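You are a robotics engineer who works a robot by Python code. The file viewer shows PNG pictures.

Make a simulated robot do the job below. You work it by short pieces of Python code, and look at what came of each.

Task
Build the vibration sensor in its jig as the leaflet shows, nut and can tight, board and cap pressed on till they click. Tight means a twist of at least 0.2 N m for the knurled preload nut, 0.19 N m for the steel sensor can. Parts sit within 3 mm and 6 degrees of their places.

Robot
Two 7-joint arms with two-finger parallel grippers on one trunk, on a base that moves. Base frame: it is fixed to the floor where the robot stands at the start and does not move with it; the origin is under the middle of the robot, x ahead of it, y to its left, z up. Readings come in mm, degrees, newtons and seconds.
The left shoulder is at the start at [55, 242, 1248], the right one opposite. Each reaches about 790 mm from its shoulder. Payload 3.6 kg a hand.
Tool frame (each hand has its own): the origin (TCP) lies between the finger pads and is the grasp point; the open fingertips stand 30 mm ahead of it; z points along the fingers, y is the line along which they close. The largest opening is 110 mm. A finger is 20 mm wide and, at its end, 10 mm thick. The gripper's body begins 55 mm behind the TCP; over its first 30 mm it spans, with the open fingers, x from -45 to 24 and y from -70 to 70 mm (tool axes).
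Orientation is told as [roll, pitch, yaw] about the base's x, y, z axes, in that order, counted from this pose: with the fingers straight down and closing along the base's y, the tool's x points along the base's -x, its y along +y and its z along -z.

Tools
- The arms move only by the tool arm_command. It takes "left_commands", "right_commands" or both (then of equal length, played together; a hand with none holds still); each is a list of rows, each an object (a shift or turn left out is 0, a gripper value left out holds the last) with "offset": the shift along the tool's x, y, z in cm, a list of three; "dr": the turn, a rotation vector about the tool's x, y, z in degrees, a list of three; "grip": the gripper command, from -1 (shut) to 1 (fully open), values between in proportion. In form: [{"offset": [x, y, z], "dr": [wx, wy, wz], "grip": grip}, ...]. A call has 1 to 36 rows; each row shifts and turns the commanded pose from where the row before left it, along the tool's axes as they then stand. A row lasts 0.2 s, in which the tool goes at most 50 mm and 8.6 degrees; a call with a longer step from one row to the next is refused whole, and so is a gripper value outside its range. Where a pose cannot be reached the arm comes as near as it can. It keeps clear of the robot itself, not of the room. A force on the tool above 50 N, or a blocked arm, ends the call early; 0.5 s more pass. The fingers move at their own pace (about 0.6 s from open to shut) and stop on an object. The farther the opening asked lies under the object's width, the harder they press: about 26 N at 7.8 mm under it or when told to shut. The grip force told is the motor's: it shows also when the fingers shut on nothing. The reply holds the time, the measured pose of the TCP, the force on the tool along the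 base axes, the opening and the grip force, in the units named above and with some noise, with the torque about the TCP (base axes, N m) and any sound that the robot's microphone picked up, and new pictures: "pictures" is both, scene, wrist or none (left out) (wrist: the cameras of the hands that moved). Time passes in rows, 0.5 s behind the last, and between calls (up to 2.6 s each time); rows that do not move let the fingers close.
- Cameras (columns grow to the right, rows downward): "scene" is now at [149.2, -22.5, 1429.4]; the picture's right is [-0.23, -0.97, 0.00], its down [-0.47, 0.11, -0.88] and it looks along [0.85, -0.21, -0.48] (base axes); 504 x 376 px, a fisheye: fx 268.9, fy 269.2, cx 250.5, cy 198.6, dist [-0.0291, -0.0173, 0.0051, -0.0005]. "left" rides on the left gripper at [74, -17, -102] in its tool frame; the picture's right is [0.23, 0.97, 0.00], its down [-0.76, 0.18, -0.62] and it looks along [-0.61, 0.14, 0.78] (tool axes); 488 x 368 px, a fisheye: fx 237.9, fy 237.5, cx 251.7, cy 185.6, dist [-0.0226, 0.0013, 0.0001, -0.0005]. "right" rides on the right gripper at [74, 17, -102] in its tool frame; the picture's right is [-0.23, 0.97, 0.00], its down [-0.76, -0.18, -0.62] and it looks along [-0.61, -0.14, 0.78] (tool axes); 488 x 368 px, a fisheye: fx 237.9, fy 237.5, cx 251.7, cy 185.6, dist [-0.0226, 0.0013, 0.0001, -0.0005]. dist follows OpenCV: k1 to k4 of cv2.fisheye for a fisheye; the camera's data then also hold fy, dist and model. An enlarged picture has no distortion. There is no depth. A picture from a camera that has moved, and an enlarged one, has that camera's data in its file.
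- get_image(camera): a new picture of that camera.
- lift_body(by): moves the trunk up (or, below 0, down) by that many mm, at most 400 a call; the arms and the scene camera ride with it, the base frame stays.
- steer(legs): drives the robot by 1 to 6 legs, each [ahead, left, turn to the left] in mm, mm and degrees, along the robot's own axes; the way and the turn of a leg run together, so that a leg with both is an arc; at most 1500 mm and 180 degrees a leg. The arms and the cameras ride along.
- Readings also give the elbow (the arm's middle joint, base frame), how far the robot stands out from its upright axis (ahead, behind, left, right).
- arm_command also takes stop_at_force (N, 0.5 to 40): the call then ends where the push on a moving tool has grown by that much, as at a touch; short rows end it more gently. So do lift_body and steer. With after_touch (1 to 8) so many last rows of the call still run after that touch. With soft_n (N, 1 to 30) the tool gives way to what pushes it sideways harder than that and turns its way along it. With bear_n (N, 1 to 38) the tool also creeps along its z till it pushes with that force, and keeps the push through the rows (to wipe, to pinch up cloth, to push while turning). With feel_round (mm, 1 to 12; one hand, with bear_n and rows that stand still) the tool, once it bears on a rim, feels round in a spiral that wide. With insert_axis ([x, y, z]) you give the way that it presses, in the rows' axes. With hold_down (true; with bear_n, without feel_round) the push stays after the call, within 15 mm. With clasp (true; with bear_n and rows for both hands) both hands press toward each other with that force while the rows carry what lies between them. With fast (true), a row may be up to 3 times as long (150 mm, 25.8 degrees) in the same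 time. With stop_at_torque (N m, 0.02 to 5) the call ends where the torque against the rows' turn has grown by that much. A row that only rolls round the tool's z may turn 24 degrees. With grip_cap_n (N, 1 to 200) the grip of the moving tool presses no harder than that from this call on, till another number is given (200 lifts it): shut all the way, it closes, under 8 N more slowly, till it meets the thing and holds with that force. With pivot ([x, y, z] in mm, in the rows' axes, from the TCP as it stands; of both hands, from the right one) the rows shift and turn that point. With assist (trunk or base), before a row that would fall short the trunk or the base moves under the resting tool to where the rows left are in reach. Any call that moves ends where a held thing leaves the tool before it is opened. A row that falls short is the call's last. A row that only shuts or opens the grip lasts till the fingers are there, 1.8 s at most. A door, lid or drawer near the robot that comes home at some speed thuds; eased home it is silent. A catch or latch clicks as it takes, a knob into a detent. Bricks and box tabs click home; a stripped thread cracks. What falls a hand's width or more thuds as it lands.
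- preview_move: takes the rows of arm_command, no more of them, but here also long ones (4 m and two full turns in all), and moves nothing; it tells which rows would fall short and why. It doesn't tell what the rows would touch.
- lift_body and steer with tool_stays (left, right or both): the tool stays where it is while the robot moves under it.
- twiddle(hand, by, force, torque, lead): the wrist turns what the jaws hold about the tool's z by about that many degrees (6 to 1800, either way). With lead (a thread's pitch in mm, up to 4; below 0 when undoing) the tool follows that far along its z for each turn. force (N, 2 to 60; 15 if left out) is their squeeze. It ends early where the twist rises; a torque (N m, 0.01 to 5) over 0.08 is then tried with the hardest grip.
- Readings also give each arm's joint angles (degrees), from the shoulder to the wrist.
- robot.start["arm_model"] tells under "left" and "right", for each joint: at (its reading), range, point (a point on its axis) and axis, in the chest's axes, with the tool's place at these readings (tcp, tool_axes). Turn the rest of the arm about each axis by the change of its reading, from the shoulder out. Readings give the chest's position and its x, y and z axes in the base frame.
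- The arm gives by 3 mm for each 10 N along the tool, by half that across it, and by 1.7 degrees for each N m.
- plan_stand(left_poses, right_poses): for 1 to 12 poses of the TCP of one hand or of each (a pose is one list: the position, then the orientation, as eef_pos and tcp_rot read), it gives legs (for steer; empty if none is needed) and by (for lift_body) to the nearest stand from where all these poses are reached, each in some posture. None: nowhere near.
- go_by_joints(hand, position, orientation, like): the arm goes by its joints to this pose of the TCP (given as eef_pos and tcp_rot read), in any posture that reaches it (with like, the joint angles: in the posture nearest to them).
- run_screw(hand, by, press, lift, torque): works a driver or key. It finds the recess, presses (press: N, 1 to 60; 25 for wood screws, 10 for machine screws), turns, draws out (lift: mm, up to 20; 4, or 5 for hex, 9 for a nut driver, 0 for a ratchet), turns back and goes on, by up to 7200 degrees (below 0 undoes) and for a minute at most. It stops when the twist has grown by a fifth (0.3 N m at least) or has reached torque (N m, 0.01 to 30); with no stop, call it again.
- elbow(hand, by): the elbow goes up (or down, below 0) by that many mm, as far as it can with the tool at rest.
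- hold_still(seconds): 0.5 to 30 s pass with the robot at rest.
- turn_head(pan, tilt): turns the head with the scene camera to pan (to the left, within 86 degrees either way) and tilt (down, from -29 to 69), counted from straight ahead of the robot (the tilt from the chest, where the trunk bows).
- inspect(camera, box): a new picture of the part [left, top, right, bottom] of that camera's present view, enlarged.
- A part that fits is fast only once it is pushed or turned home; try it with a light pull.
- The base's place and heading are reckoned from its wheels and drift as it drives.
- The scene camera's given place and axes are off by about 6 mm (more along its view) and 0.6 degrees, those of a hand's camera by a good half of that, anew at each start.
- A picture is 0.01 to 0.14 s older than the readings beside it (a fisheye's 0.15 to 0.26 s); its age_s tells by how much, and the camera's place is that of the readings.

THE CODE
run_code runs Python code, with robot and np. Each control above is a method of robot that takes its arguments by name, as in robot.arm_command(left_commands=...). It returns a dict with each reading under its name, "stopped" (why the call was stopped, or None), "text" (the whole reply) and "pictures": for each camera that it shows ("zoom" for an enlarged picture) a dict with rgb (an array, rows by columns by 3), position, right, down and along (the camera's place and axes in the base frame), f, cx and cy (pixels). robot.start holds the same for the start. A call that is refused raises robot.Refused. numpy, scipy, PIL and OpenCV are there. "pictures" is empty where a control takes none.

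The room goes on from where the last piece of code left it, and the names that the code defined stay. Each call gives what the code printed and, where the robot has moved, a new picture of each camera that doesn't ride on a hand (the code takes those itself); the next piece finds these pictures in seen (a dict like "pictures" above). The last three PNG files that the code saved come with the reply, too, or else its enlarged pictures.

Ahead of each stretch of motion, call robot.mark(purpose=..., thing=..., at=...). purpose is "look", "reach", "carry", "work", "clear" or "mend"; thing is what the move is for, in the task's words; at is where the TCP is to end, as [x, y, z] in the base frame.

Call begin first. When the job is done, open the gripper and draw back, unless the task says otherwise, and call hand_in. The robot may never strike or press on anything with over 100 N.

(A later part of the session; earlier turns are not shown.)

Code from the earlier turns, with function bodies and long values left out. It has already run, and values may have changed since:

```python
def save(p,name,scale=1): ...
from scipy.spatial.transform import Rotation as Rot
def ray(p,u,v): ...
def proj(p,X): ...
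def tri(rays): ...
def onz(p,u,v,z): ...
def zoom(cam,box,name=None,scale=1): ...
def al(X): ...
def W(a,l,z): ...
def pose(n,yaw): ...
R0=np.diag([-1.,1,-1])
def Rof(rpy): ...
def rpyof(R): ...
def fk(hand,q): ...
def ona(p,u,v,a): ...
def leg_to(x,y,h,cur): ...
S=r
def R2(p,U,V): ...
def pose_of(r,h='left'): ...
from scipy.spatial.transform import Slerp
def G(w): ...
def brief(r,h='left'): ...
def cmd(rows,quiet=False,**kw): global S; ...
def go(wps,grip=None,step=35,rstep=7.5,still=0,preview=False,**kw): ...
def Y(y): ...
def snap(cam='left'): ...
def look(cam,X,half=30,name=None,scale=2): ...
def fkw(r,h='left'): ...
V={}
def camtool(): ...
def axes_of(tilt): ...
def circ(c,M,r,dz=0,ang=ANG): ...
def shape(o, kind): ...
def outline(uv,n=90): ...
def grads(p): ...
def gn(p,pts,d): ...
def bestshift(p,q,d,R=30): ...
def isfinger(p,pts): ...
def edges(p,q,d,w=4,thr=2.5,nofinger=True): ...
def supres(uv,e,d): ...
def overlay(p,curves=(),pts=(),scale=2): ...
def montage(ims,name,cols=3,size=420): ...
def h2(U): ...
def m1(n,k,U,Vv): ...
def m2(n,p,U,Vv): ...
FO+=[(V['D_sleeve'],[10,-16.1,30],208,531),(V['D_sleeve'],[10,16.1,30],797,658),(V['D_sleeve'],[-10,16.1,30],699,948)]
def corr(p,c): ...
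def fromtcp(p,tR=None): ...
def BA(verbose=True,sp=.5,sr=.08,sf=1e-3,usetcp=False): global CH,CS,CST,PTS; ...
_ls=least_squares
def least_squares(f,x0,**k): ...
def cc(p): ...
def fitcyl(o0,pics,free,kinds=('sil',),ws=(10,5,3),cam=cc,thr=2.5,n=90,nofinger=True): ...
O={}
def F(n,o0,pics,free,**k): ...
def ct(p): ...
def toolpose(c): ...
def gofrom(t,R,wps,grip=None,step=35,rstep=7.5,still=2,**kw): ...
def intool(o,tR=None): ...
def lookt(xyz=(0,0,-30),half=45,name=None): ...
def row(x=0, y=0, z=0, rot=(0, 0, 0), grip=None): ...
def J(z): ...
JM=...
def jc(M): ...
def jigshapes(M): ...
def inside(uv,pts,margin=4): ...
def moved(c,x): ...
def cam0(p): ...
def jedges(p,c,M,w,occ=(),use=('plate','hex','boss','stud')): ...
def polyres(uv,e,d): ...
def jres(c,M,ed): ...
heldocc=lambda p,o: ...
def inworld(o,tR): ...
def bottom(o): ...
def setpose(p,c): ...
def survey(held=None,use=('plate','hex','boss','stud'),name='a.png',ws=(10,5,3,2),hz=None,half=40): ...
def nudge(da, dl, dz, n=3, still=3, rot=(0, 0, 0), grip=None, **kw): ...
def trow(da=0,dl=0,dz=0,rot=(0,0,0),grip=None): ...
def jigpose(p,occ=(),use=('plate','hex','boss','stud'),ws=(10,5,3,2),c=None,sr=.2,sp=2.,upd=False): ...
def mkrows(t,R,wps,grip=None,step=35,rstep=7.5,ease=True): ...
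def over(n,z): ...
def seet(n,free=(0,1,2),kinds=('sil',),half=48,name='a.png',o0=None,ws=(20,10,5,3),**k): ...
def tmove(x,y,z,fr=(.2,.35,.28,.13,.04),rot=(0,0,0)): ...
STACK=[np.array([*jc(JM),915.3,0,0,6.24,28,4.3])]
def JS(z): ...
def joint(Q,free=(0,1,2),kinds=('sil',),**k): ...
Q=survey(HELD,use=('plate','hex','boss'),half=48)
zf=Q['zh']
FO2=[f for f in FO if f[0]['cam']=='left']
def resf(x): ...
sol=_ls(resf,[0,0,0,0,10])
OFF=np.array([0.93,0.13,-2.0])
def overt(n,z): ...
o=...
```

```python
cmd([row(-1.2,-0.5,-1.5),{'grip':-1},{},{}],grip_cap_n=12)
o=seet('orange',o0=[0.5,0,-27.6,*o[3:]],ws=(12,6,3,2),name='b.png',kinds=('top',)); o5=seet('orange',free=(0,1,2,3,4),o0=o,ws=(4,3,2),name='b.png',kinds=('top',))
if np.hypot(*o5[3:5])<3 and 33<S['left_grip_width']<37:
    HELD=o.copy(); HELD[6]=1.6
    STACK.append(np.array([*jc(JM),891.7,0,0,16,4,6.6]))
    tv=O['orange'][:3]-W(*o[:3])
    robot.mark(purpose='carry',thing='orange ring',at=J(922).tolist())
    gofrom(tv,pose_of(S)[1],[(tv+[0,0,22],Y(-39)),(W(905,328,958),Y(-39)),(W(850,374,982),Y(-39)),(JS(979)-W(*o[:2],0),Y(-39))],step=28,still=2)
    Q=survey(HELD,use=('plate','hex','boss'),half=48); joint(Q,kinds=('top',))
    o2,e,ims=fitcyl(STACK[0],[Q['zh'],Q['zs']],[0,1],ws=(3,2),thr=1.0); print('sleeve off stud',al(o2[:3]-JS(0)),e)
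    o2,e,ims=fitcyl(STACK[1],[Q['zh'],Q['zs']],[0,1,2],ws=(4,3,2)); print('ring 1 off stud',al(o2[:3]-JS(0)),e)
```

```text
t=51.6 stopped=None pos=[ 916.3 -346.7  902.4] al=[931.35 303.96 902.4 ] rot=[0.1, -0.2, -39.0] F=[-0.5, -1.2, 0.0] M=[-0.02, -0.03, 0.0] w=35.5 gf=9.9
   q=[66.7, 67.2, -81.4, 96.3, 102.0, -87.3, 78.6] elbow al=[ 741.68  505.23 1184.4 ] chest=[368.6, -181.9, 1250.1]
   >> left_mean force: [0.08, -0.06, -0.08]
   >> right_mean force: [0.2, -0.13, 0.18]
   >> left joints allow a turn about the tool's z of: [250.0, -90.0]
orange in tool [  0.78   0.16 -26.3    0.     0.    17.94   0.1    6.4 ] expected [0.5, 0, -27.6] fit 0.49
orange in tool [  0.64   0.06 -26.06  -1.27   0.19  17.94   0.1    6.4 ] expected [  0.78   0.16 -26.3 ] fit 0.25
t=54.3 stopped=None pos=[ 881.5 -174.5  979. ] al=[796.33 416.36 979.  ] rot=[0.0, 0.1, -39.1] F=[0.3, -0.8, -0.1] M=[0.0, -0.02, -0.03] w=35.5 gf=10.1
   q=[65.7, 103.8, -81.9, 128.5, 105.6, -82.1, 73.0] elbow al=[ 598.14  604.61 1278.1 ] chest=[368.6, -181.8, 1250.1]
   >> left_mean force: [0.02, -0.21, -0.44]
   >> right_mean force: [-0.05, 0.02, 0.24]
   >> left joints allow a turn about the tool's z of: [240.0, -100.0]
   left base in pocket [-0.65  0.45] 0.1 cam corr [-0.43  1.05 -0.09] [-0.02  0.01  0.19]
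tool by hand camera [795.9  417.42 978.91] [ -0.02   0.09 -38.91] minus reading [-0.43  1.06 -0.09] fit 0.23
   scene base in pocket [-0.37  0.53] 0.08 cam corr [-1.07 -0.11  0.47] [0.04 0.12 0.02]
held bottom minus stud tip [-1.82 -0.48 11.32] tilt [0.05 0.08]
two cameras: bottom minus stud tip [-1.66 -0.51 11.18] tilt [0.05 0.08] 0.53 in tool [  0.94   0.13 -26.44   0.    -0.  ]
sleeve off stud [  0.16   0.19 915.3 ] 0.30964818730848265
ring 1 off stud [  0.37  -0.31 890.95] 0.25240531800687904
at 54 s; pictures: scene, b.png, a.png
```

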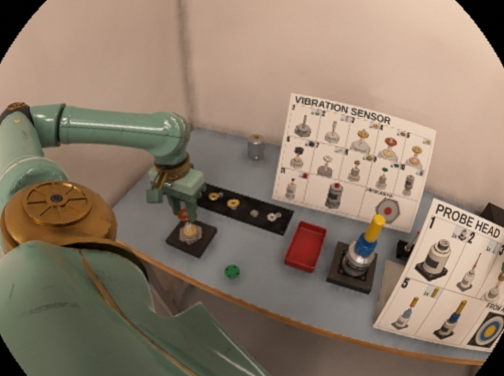

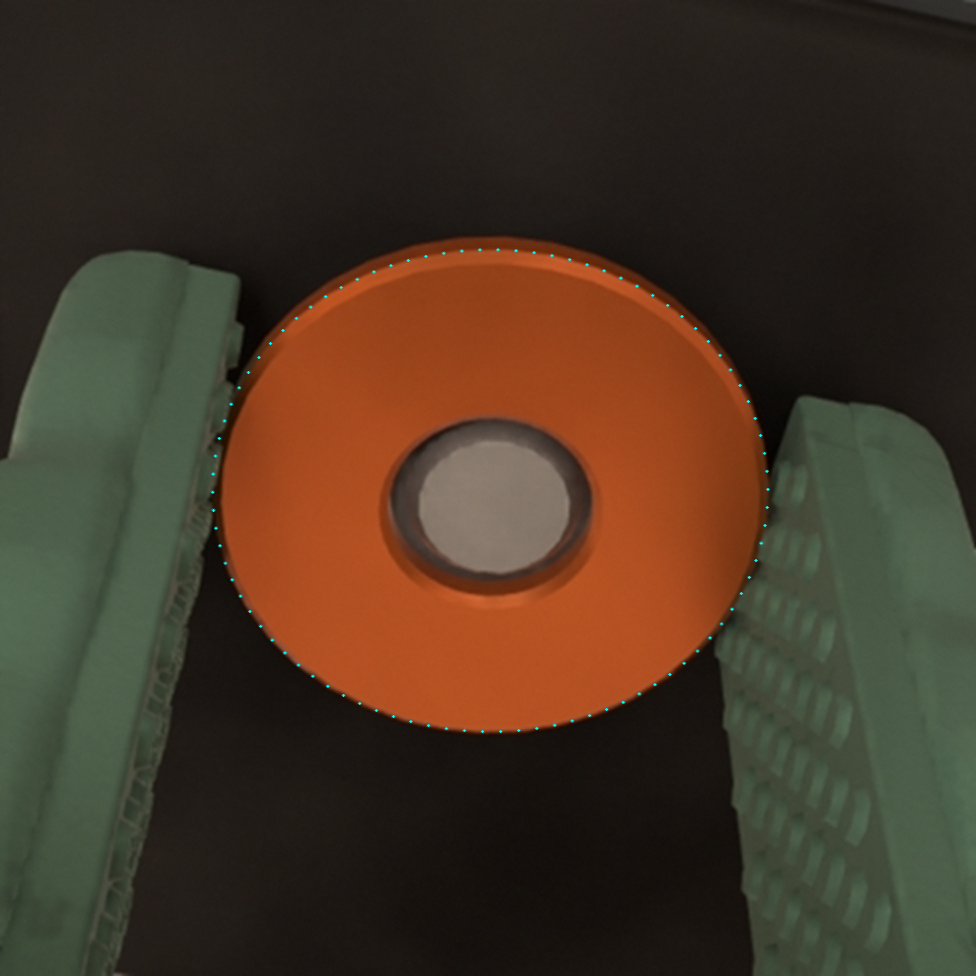

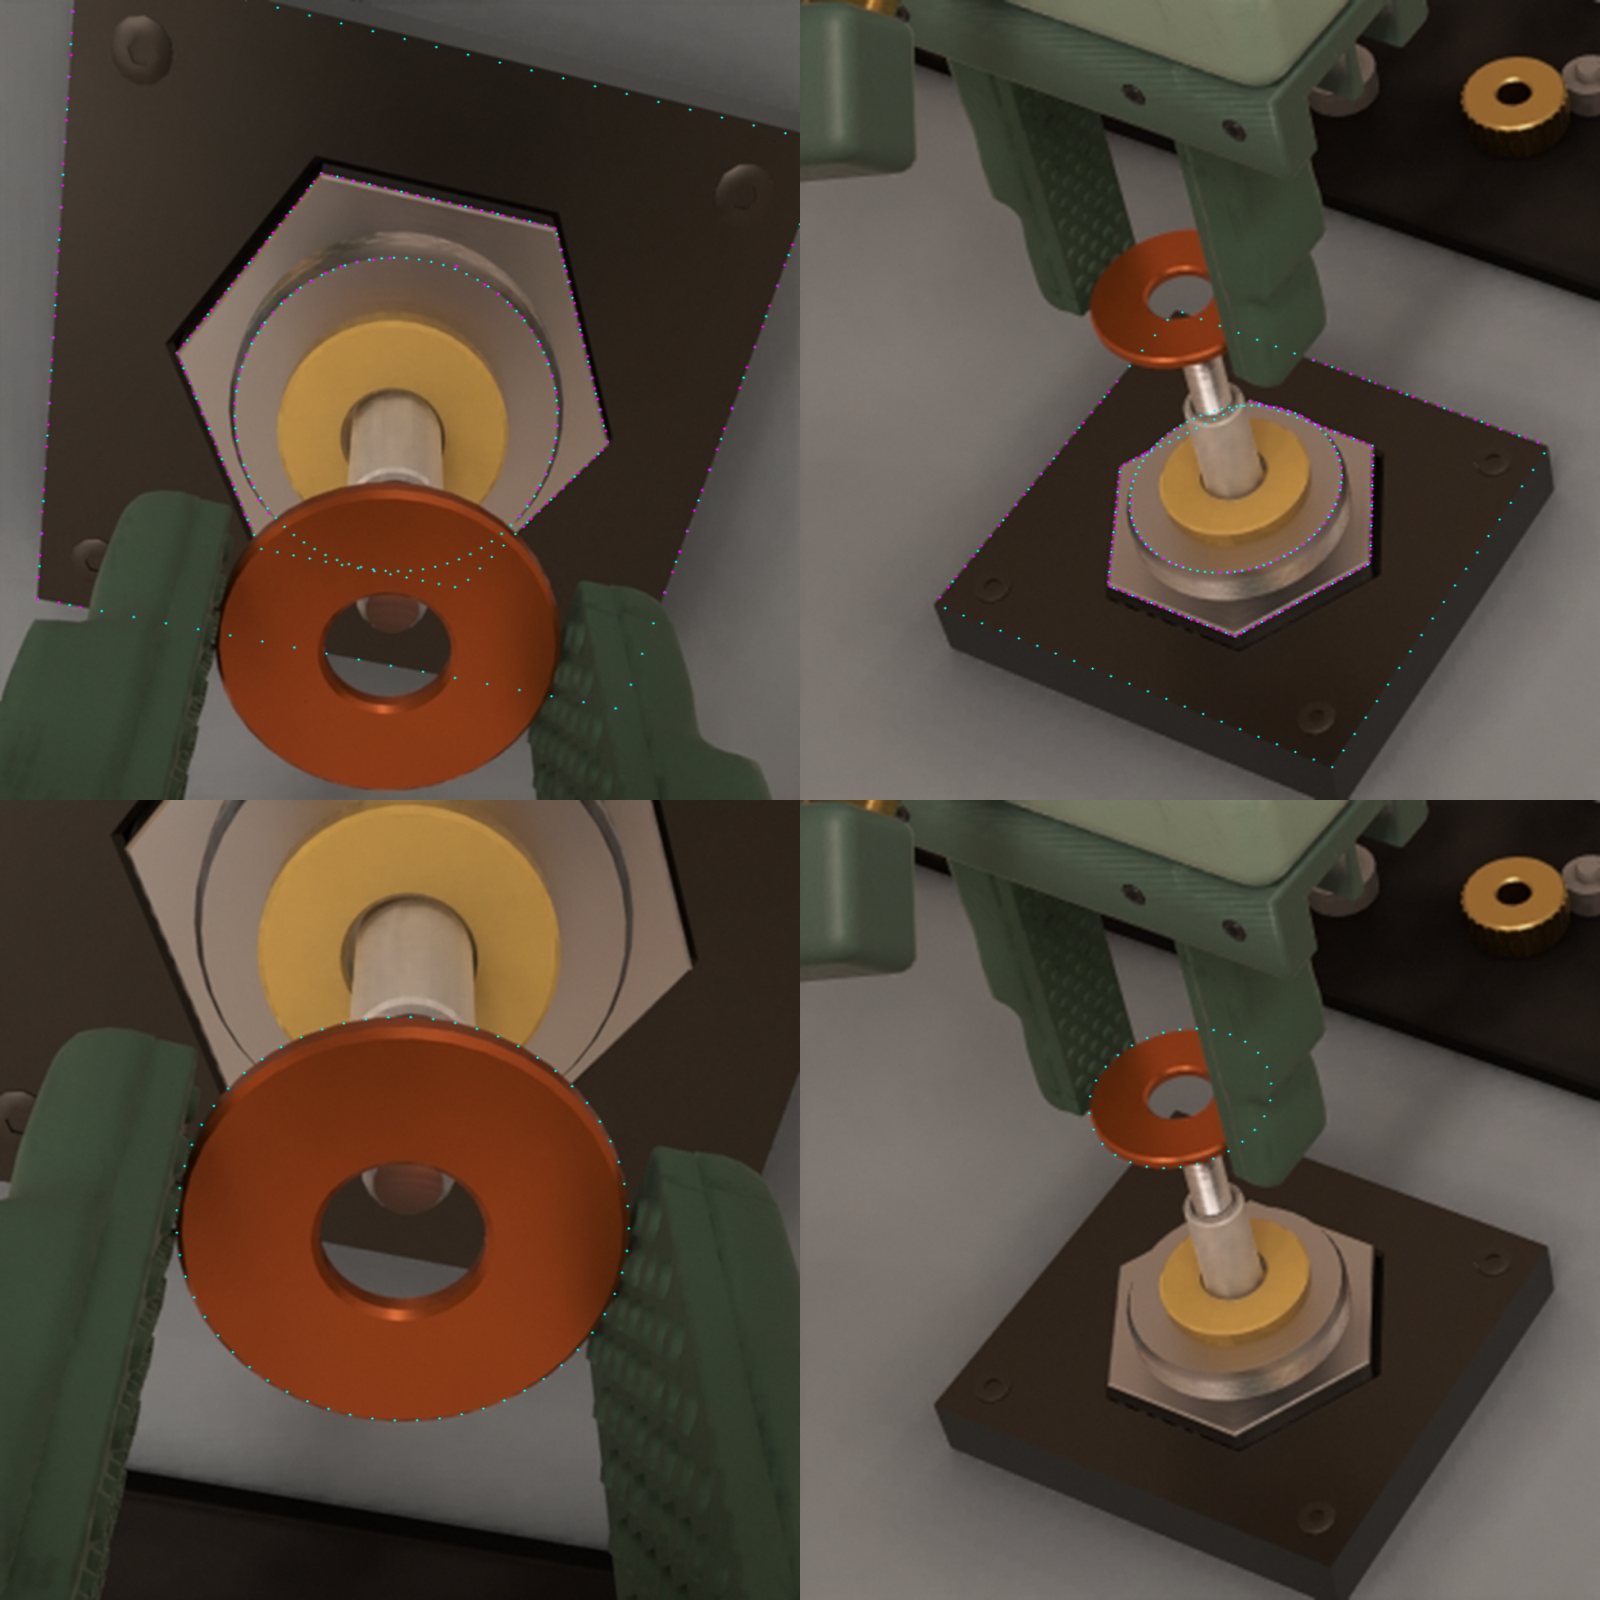

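```python
HELD[:3]=[0.85,0.13,-26.35]; SLV=np.array([0.16,0.19])
cmd([trow(0.7,-0.1,-2),trow(0.4,-0.1,-3.7)]+[trow(0,-0.04,-4.3)]*5+[trow(0,0,-3.0),trow(0,0,-1.8),trow(0,0,-0.7),{},{}],stop_at_force=3)
Q=survey(HELD,use=('plate','hex','boss'),half=48)
```

```text
t=56.9 stopped=None pos=[ 883.5 -174.1  947.5] al=[797.64 417.92 947.5 ] rot=[0.0, 0.1, -39.1] F=[-0.3, -0.5, 0.1] M=[-0.01, -0.04, 0.01] w=35.5 gf=9.8
   q=[63.2, 101.0, -85.4, 126.1, 99.6, -76.3, 72.3] elbow al=[ 613.29  602.04 1268.4 ] chest=[368.6, -181.8, 1250.1]
   >> left_mean force: [-0.16, 0.04, -0.5]
   >> right_mean force: [0.0, 0.12, 0.15]
   >> left joints allow a turn about the tool's z of: [240.0, -100.0]
   left base in pocket [-0.67  0.48] 0.08 cam corr [ 0.01 -0.34  0.06] [0.04 0.03 0.17]
tool by hand camera [797.69 417.56 947.56] [  0.02   0.15 -38.93] minus reading [ 0.05 -0.36  0.06] fit 0.22
   scene base in pocket [-0.46  0.43] 0.17 cam corr [-1.41 -0.42  0.94] [ 0.05  0.07 -0.02]
held bottom minus stud tip [  0.03  -0.38 -20.08] tilt [0.11 0.11]
at 57 s; pictures: scene, a.png
```

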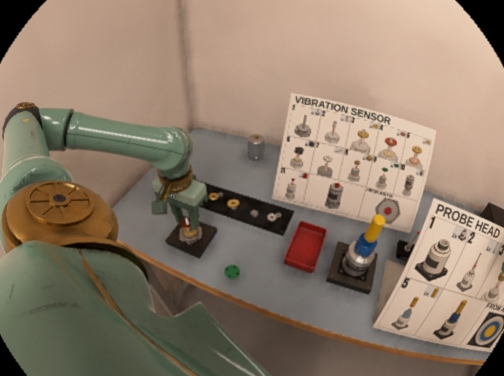

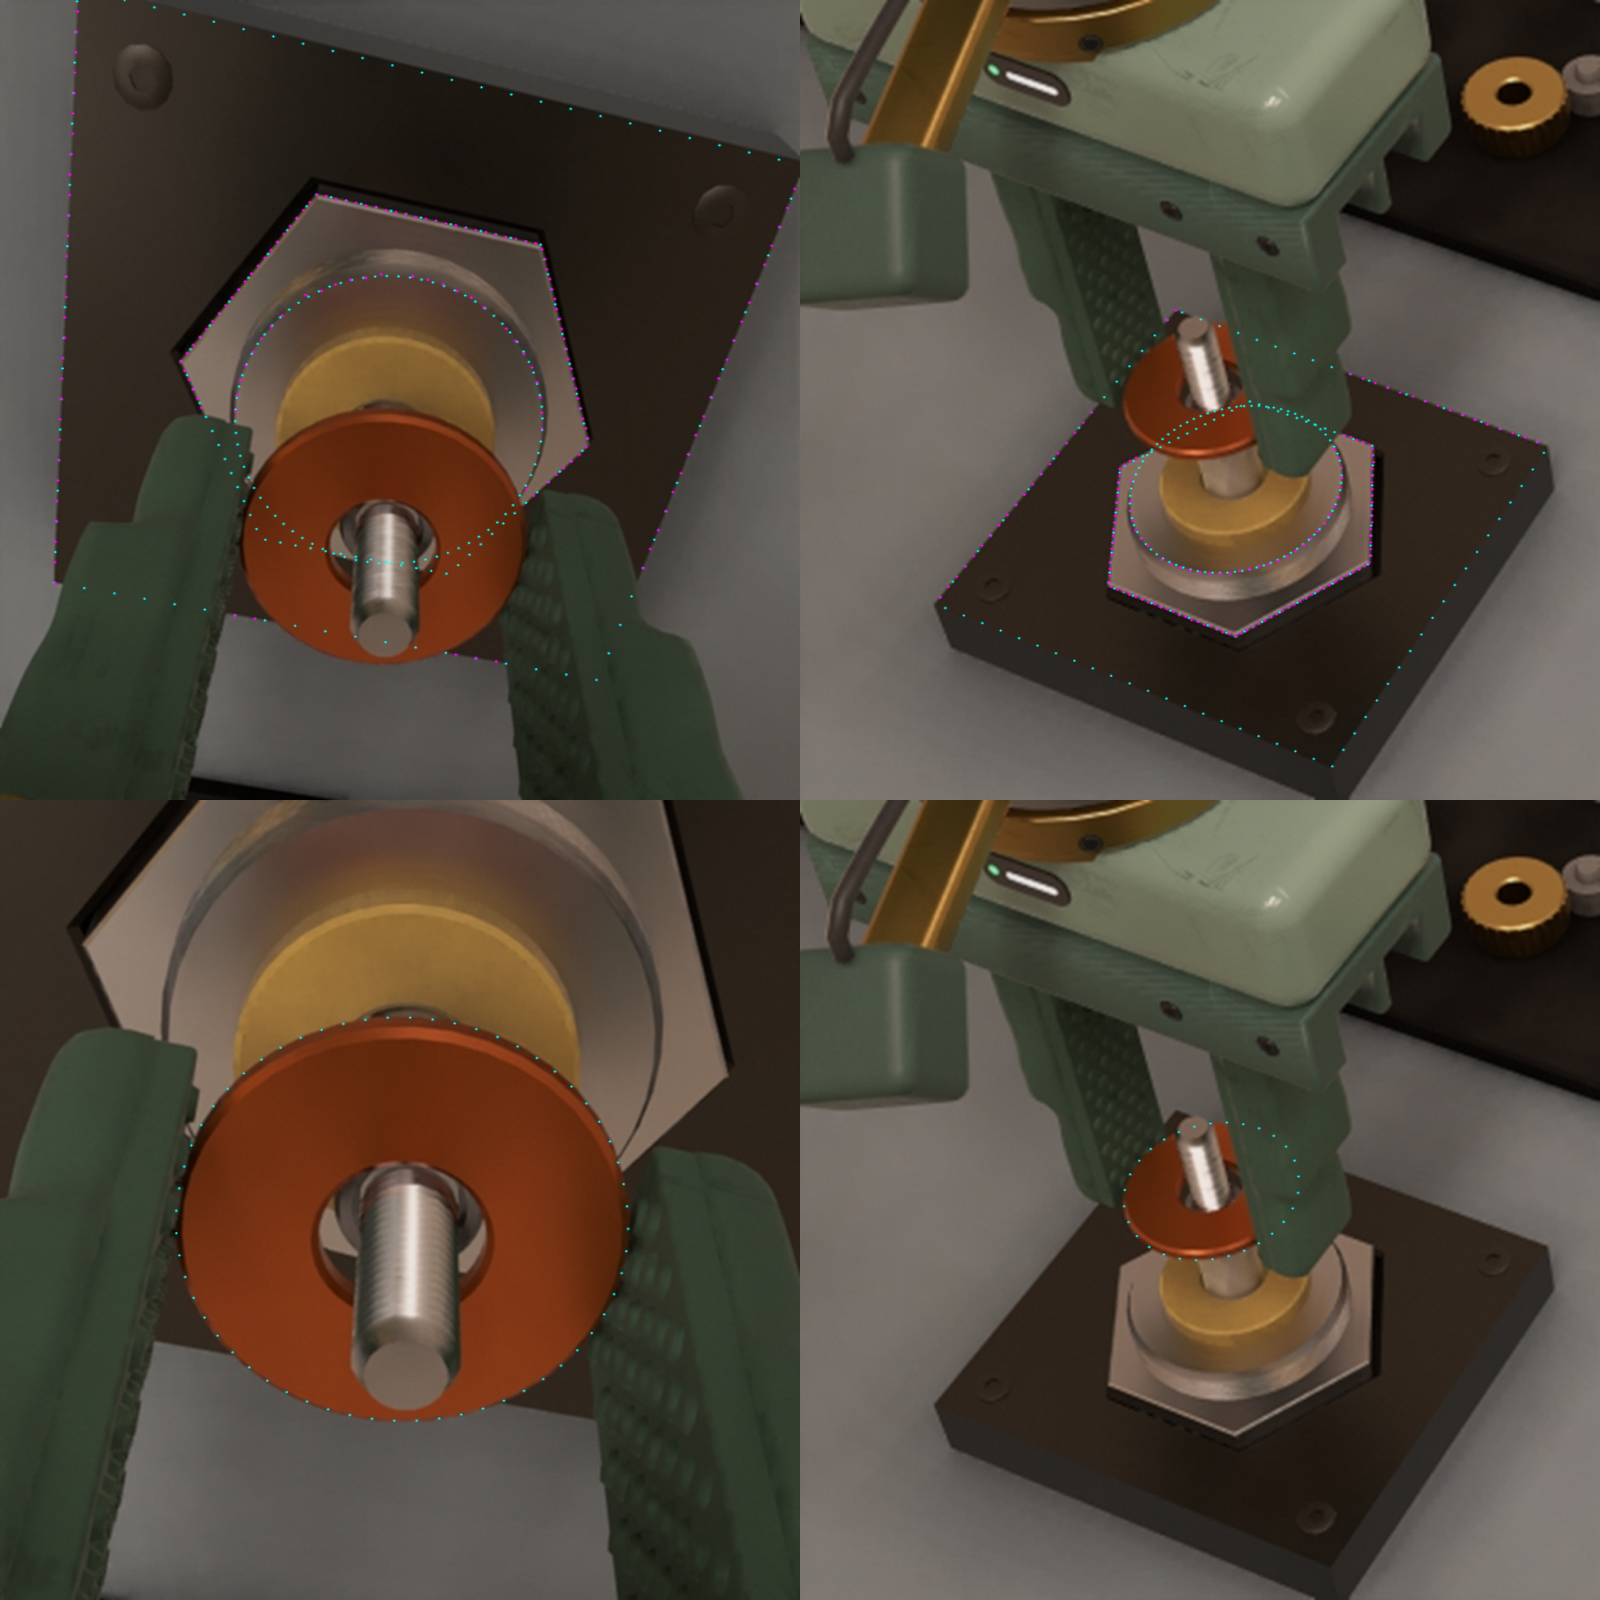

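```python
cmd([trow(0.0,0.5,-1.0)]+[trow(0,0,-0.9)]*5+[trow(0,0,-2)]+[trow(-0.05,0.1,-4)]*4+[trow(0,0,-2.3),trow(0,0,-1.3)]+[trow(0,0,-0.8)]*5+[{},{}],stop_at_force=3)
Q=survey(HELD,use=('plate','hex','boss'),half=48)
```

```text
t=60.6 stopped=stopped in row 16 (left hand): the force on the tool changed by as much as was asked; the commanded pose now lies on the row's line, as far along as the tool got pos=[ 883.6 -172.4  919.5] al=[796.65 419.31 919.5 ] rot=[0.0, 0.1, -39.1] F=[-0.6, 0.5, 0.6] M=[0.02, -0.02, 0.01] w=35.5 gf=9.6
   q=[60.8, 98.6, -88.1, 123.8, 94.6, -71.2, 71.8] elbow al=[ 625.14  597.83 1256.2 ] chest=[368.4, -181.8, 1250.1]
   >> left joints allow a turn about the tool's z of: [240.0, -100.0]
   >> stopped in row 16 (left hand): the force on the tool changed by as much as was asked; the commanded pose now lies on the row's line, as far along as the tool got
   left base in pocket [-0.56  0.4 ] 0.03 cam corr [ 0.53 -0.85  0.75] [0.23 0.11 0.18]
tool by hand camera [797.25 418.42 920.26] [  0.11   0.33 -38.92] minus reading [ 0.6  -0.89  0.76] fit 0.26
   scene base in pocket [-0.62  0.35] 0.09 cam corr [-1.05 -0.14  0.55] [ 0.04  0.05 -0.01]
held bottom minus stud tip [ -0.6    0.59 -47.38] tilt [0.29 0.19]
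at 61 s; pictures: scene, a.png
```

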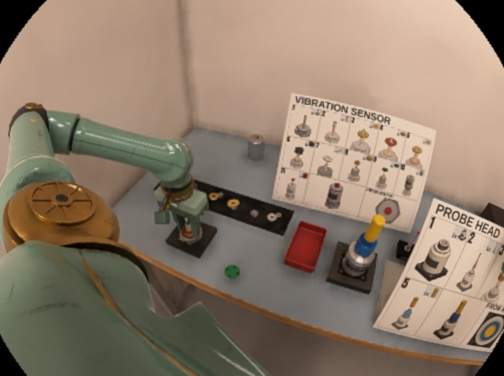

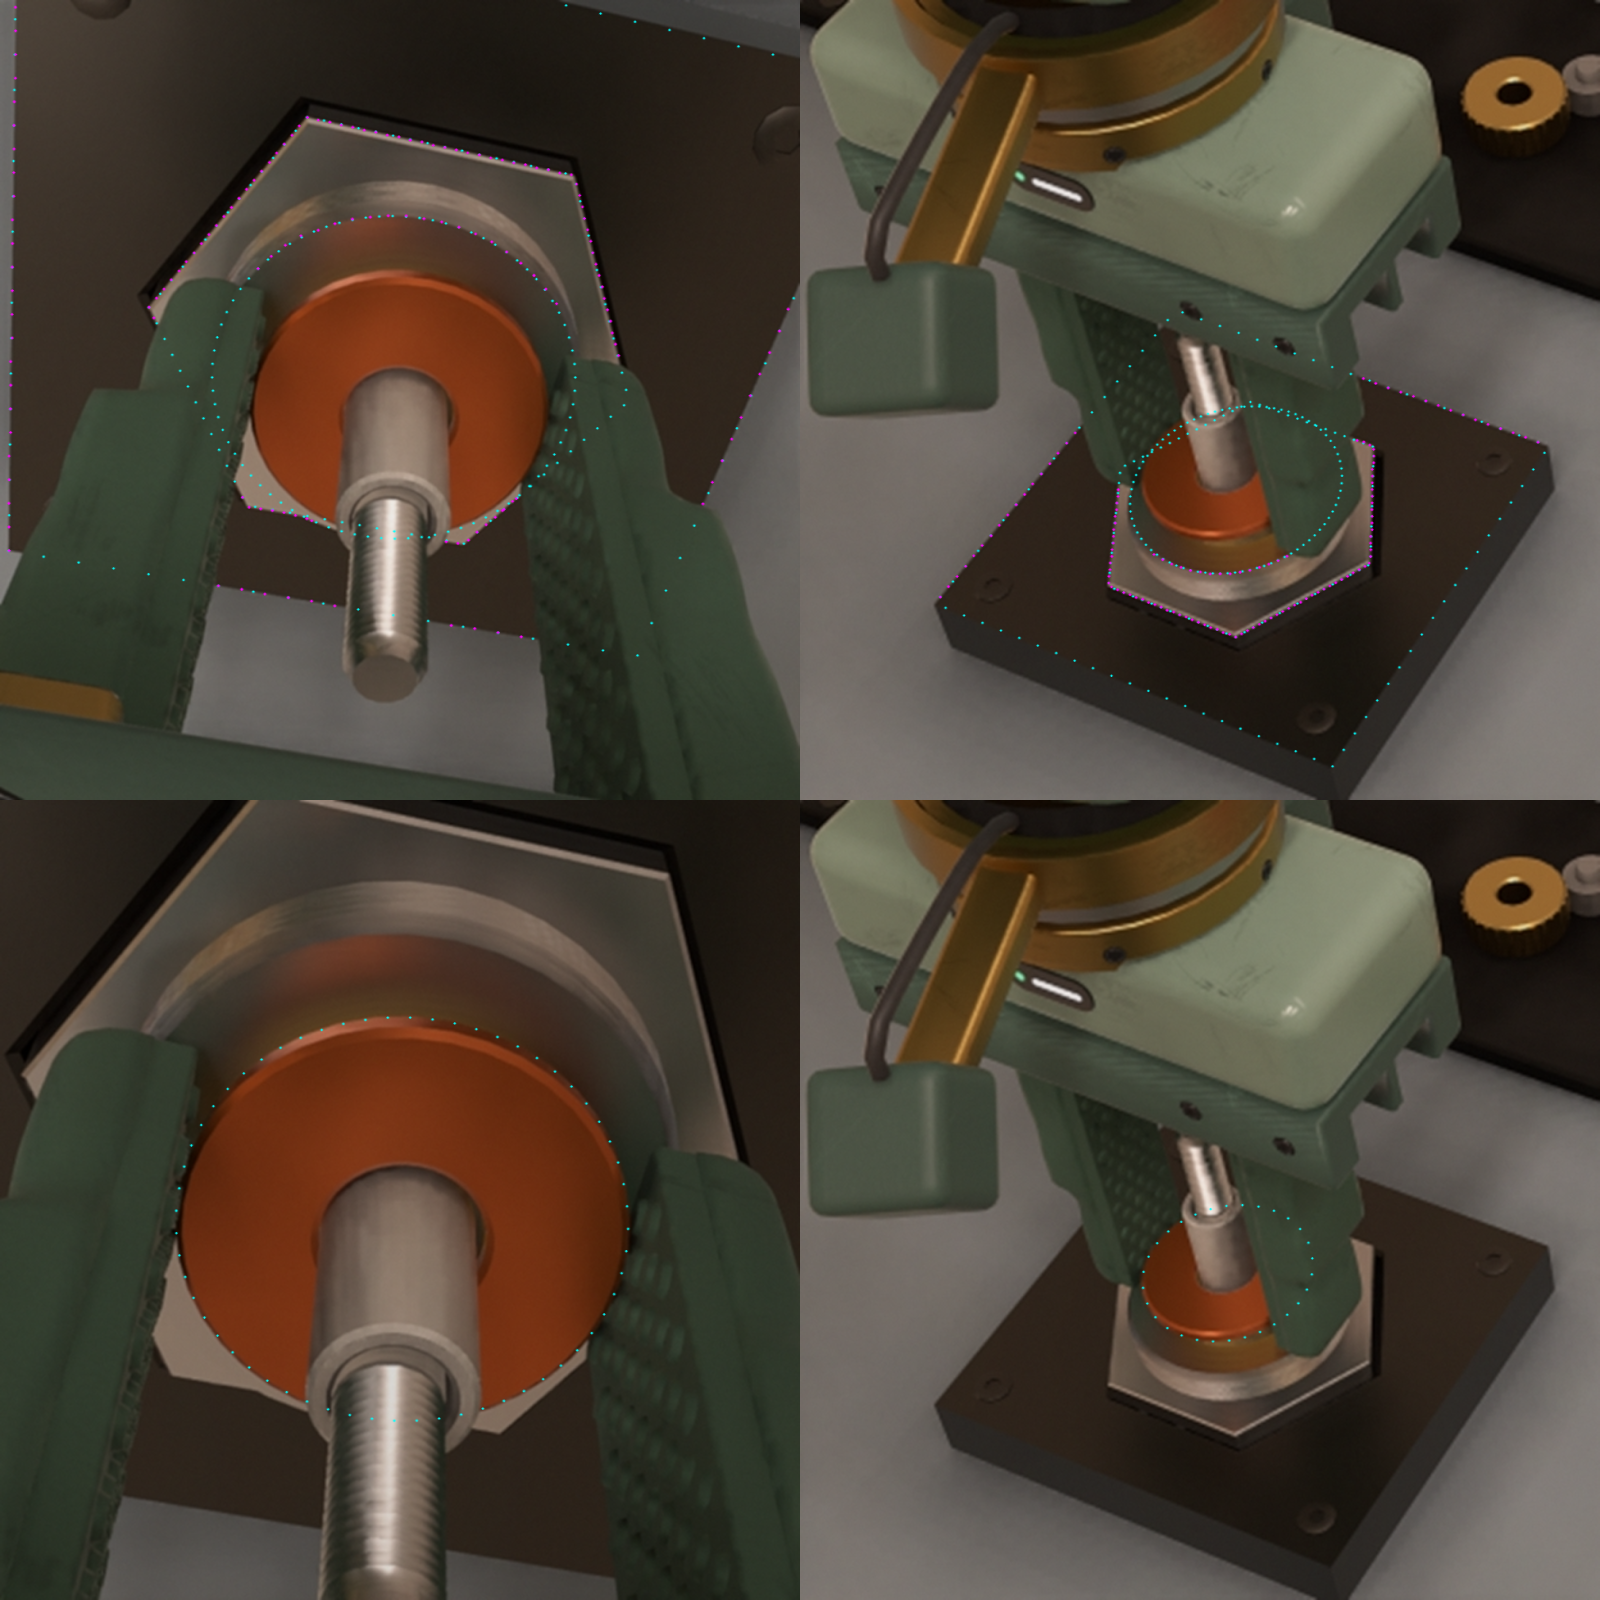

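```python
STACK.append(np.array([*jc(JM),894.0,0,0,18,1.6,6.6]))
O['y2'][5:7]=O['y1'][5:7]
Rg=axes_of(O['y2'][3:5])@Y(4.15); tg=O['y2'][:3]-Rg@R0@np.array([0.93,0.13,-27.2]); nrm=axes_of(O['y2'][3:5])[:,2]
print(al(tg),rpyof(Rg))
wps=[(W(802,418,931),Y(-39)),(W(832,413,938),Y(-36)),(tg+nrm*30-W(25,-8,0),Slerp([0,1],Rot.from_matrix([Y(-39),Rg]))([.85]).as_matrix()[0]),(tg+nrm*15,Rg)]
rows=mkrows(Q['t']+[0,0,.5],pose_of(S)[1],wps,step=30)
print(robot.preview_move(left_commands=rows)['text'])
robot.mark(purpose='clear',thing='orange ring',at=Q['t'].tolist())
cmd([trow(0,0,0.5,grip=G(46)),{'grip':G(46)}],quiet=True)
robot.mark(purpose='reach',thing='second yellow ring',at=tg.tolist())
cmd(rows+[{},{}])
o=seet('y2'); o5=seet('y2',free=(0,1,2,3,4),o0=o,ws=(4,3,2)); zs=look('scene',J(905),30,'b.png')
```

```text
[945.82 374.3  898.74] [-0.   11.87  4.15]
every row is in reach
t=64.0 stopped=None pos=[ 974.6 -298.7  914.1] al=[946.71 377.9  914.1 ] rot=[-0.3, 12.0, 4.1] F=[-0.2, 0.6, 0.7] M=[0.01, -0.01, -0.01] w=46.3 gf=0.1
   q=[65.8, 72.2, -78.4, 81.1, 122.1, -89.6, 97.9] elbow al=[ 726.14  528.4  1195.9 ] chest=[368.5, -181.9, 1250.1]
   >> left_mean force: [0.16, -0.29, -0.07]
   >> right_mean force: [0.18, -0.76, -0.01]
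   >> left joints allow a turn about the tool's z of: [270.0, -70.0]
y2 in tool [  1.02  -0.92 -44.3    0.29  -0.13  15.98   3.99   6.4 ] expected [  1.15  -1.68 -42.88] fit 0.24
y2 in tool [  0.82  -0.89 -43.72  -0.05   0.45  15.98   3.99   6.4 ] expected [  1.02  -0.92 -44.3 ] fit 0.23
at 64 s; pictures: scene, a.png, b.png
```

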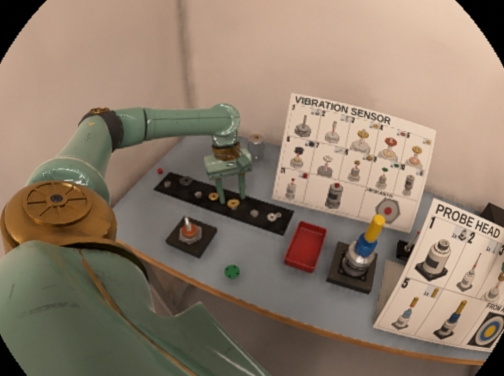

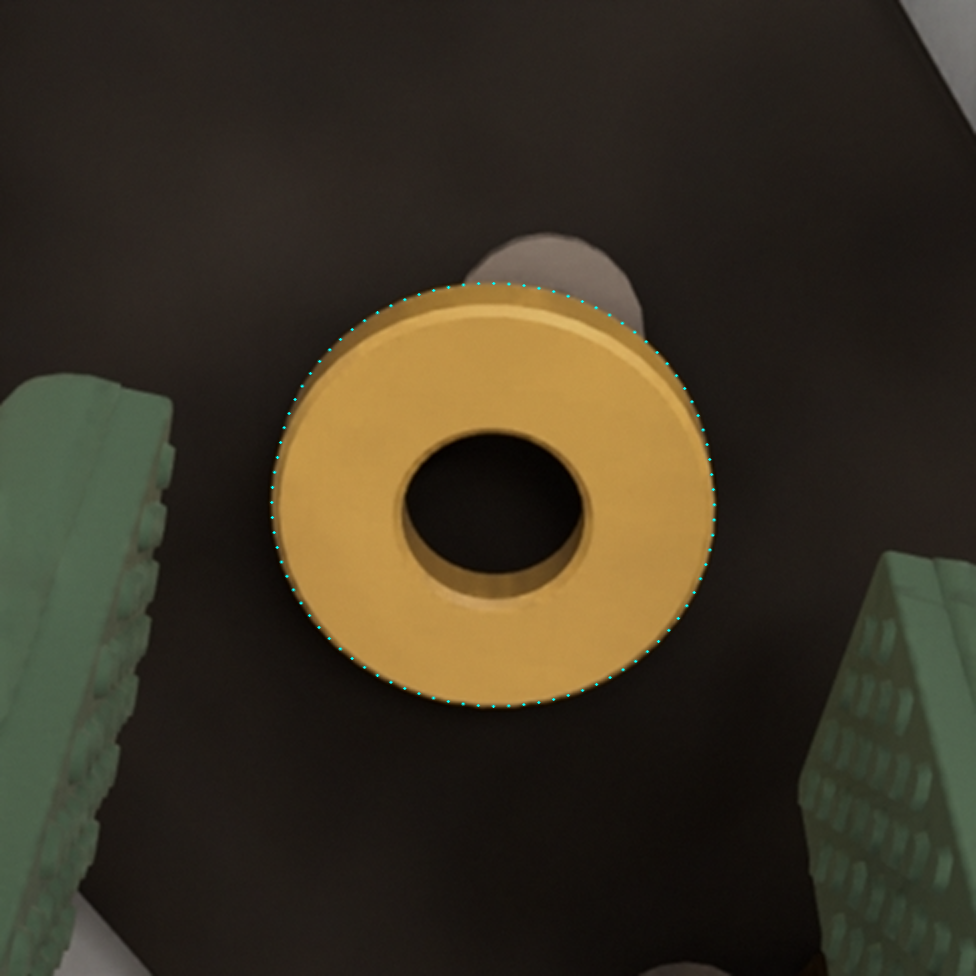

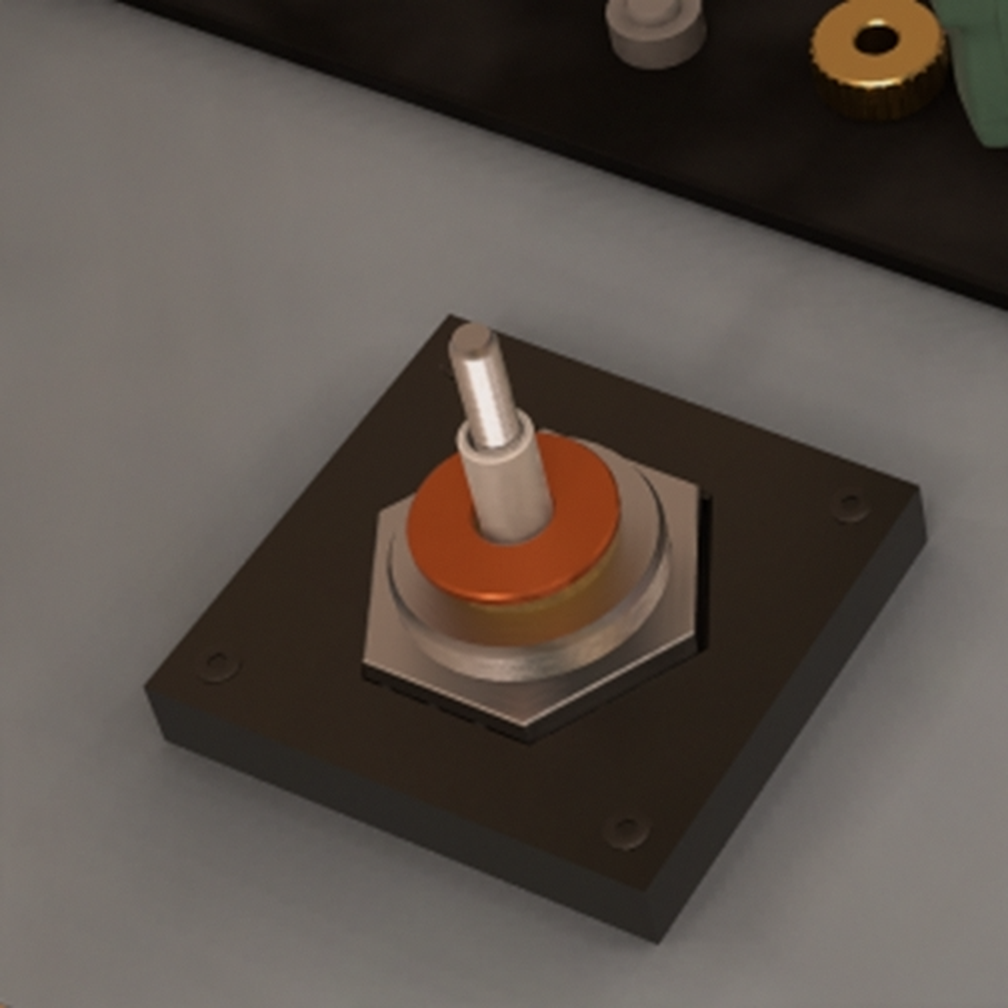

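```python
cmd(tmove(0,-1.0,-16.4,fr=(.17,.27,.27,.17,.08,.04))+[{}],stop_at_force=3)
o=seet('y2',o0=[0.9,0,-27.4,0,0,*O['y1'][5:]])
if abs(o[1]-.13)<1.2 and abs(o[0]-.9)<2.5 and -28.3<o[2]<-25.8 and not S['stopped']:
    cmd([{'grip':-1},{},{}],grip_cap_n=12)
    o=seet('y2',o0=[o[0],0,*o[2:]],ws=(12,6,3,2),name='b.png'); o5=seet('y2',free=(0,1,2,3,4),o0=o,ws=(4,3,2),name='b.png')
```

```text
t=65.6 stopped=None pos=[ 972.  -300.1  898.3] al=[945.56 375.18 898.3 ] rot=[-0.3, 11.9, 4.1] F=[0.8, 0.5, 0.0] M=[-0.03, 0.0, -0.02] w=46.3 gf=0.0
   q=[64.1, 70.9, -78.6, 79.8, 120.7, -87.1, 96.7] elbow al=[ 731.43  522.13 1187.8 ] chest=[368.6, -181.9, 1250.1]
   >> left joints allow a turn about the tool's z of: [270.0, -80.0]
y2 in tool [  0.08   0.84 -28.16   0.     0.    15.98   3.99   6.4 ] expected [0.9, 0, -27.4] fit 0.19
t=67.4 stopped=None pos=[ 972.3 -299.8  897.8] al=[945.61 375.6  897.8 ] rot=[-0.2, 12.0, 4.1] F=[-0.4, 0.0, 1.0] M=[0.02, 0.01, -0.01] w=30.5 gf=9.9
   q=[64.1, 70.8, -78.6, 79.6, 120.8, -87.2, 96.6] elbow al=[ 730.04  520.5  1187.6 ] chest=[368.4, -181.8, 1250.1]
   >> left_mean force: [0.02, 0.28, 0.7]
   >> right_mean force: [-0.17, 0.14, -0.03]
   >> left joints allow a turn about the tool's z of: [270.0, -80.0]
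y2 in tool [  0.42   0.13 -27.1    0.     0.    15.98   3.99   6.4 ] expected [np.float64(0.08155632831373524), 0, np.float64(-28.164779193488624)] fit 0.23
y2 in tool [  0.62   0.13 -27.6   -0.14  -0.41  15.98   3.99   6.4 ] expected [  0.42   0.13 -27.1 ] fit 0.18
at 67 s; pictures: scene, a.png, b.png
```

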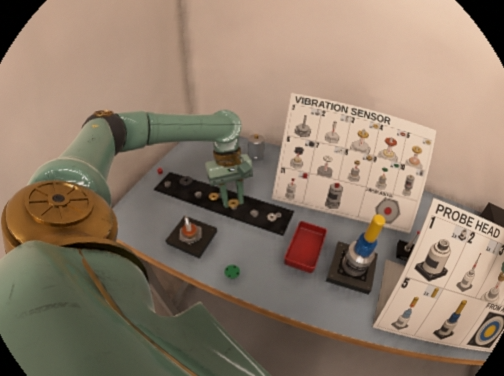

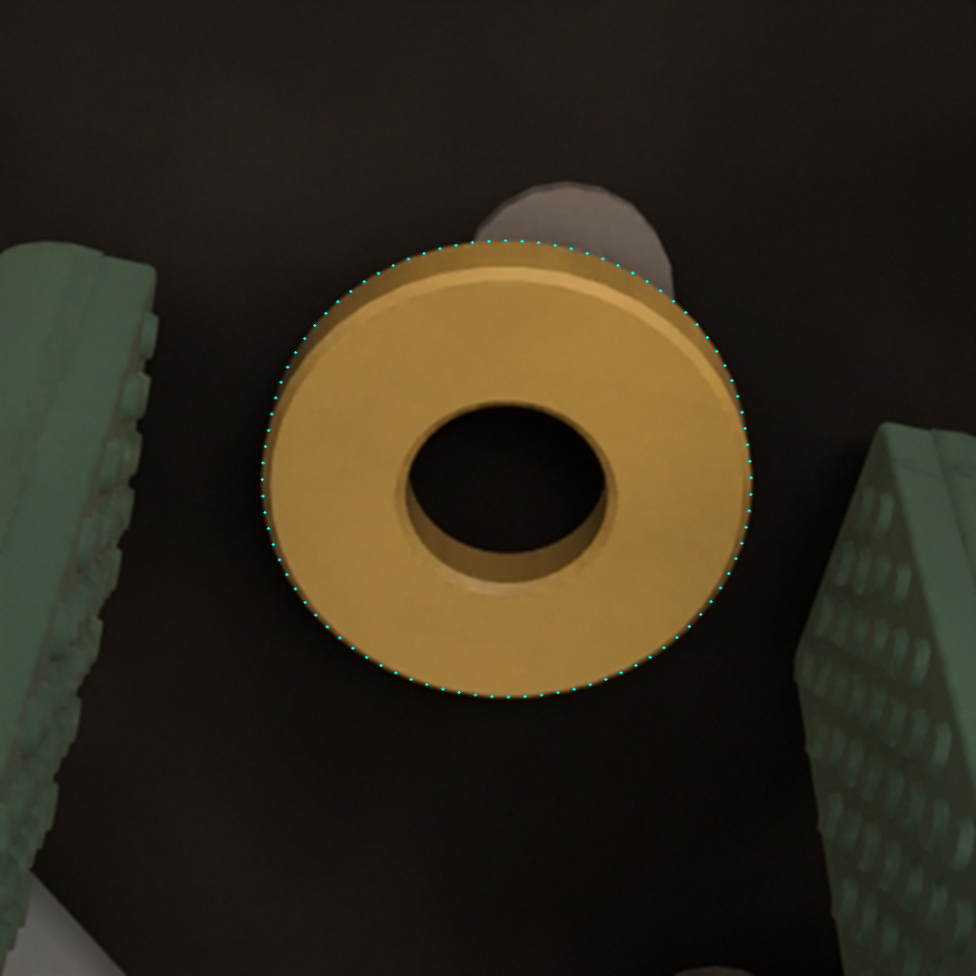

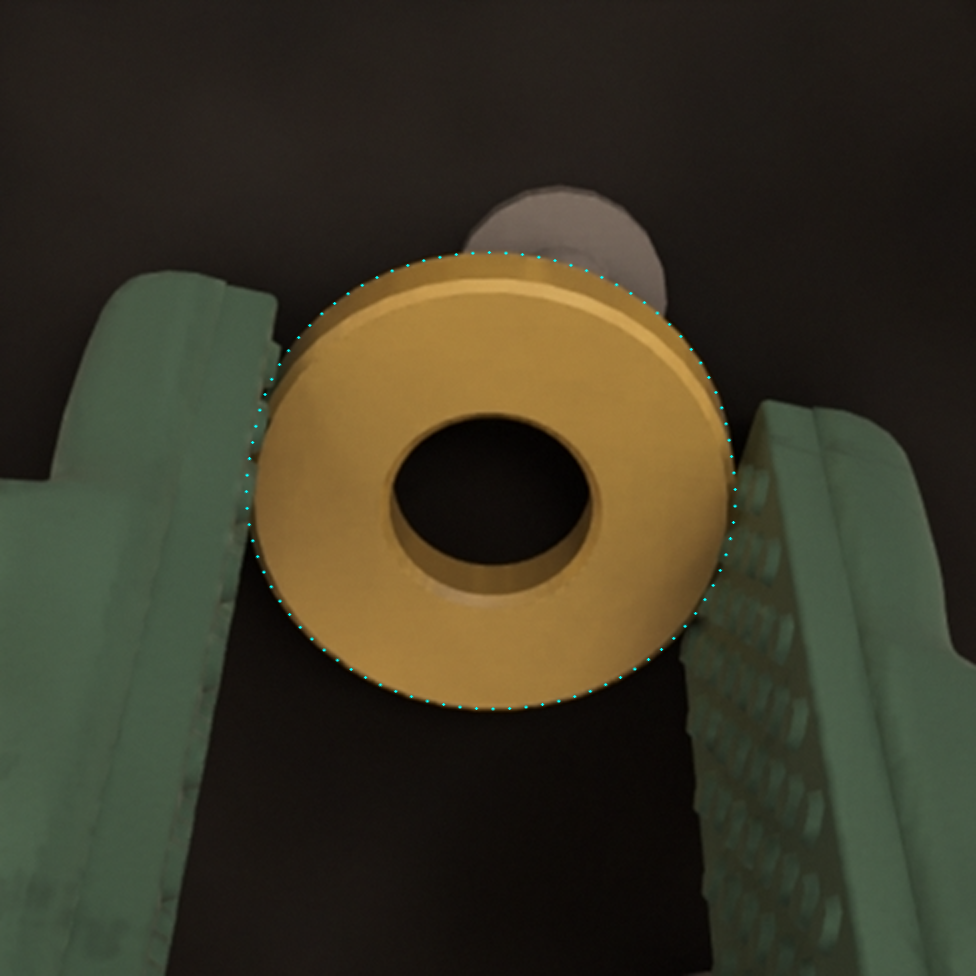

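```python
HELD=(o+o5)/2
t,R=pose_of(S); tv=(O['y2'][:3]-R@R0@HELD[:3]+t)/2
def mix(Ra,Rb,f): return Slerp([0,1],Rot.from_matrix([Ra,Rb]))([f]).as_matrix()[0]
robot.mark(purpose='carry',thing='second yellow ring',at=J(926).tolist())
gofrom(tv,R,[(tv+nrm*18,R),(W(915,385,960),mix(R,Y(-39),.35)),(W(855,403,984),mix(R,Y(-39),.8)),(JS(981)-W(*o[:2],0),Y(-39))],step=28,still=2)
o=seet('y2',o0=HELD,ws=(8,4,3,2),name='b.png'); o5=seet('y2',free=(0,1,2,3,4),o0=o,ws=(4,3,2),name='b.png'); HELD=(o+o5)/2
Q=survey(HELD,use=('plate','hex','boss'),half=48); joint(Q); joint(Q,(0,1,2,3,4))
def sleeveoff(Q,h=19):
    o0=STACK[0].copy(); o0[6]=h; o0[:2]=jc(JM)
    o2,e,ims=fitcyl(o0,[Q['zh'],Q['zs']],[0,1],ws=(3,2),thr=1.0); print('sleeve off stud',al(o2[:3]-JS(0)),e); montage(ims,'c.png',2,500)
sleeveoff(Q)
```

```text
t=70.1 stopped=None pos=[ 882.1 -173.6  980.3] al=[796.23 417.43 980.3 ] rot=[0.1, -0.1, -38.9] F=[-0.9, -0.6, -0.3] M=[0.0, 0.01, 0.0] w=30.5 gf=9.9
   q=[67.6, 103.8, -82.8, 128.5, 106.3, -83.4, 73.4] elbow al=[ 601.43  603.54 1269.9 ] chest=[368.7, -183.1, 1249.0]
   >> left_mean force: [-0.28, 0.02, 0.35]
   >> right_mean force: [0.34, -0.27, -0.3]
   >> left joints allow a turn about the tool's z of: [240.0, -100.0]
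y2 in tool [  0.54   0.14 -27.36  -0.07  -0.2   15.98   3.99   6.4 ] expected [  0.52   0.13 -27.35] fit 0.23
y2 in tool [  0.59   0.14 -27.45   0.1   -0.36  15.98   3.99   6.4 ] expected [  0.54   0.14 -27.36] fit 0.23
   left base in pocket [-0.87  0.4 ] 0.06 cam corr [0.17 0.02 0.57] [0.03 0.03 0.04]
tool by hand camera [796.46 417.44 980.87] [  0.11  -0.06 -38.86] minus reading [0.23 0.01 0.57] fit 0.23
   scene base in pocket [-0.42  0.48] -0.09 cam corr [-0.96  0.06  0.42] [0.06 0.12 0.01]
held bottom minus stud tip [-1.15 -0.36  9.8 ] tilt [-0.12 -0.34]
two cameras: bottom minus stud tip [-1.1  -0.33  9.79] tilt [-0.12 -0.34] 0.28 in tool [  0.61   0.17 -27.4    0.02  -0.28]
two cameras: bottom minus stud tip [-1.07 -0.32  9.73] tilt [-0.62 -0.32] 0.27 in tool [  0.63   0.2  -27.46  -0.39  -0.59]
sleeve off stud [ -0.45   0.29 915.3 ] 0.5227490304802132
at 70 s; pictures: scene, b.png, a.png, c.png
```

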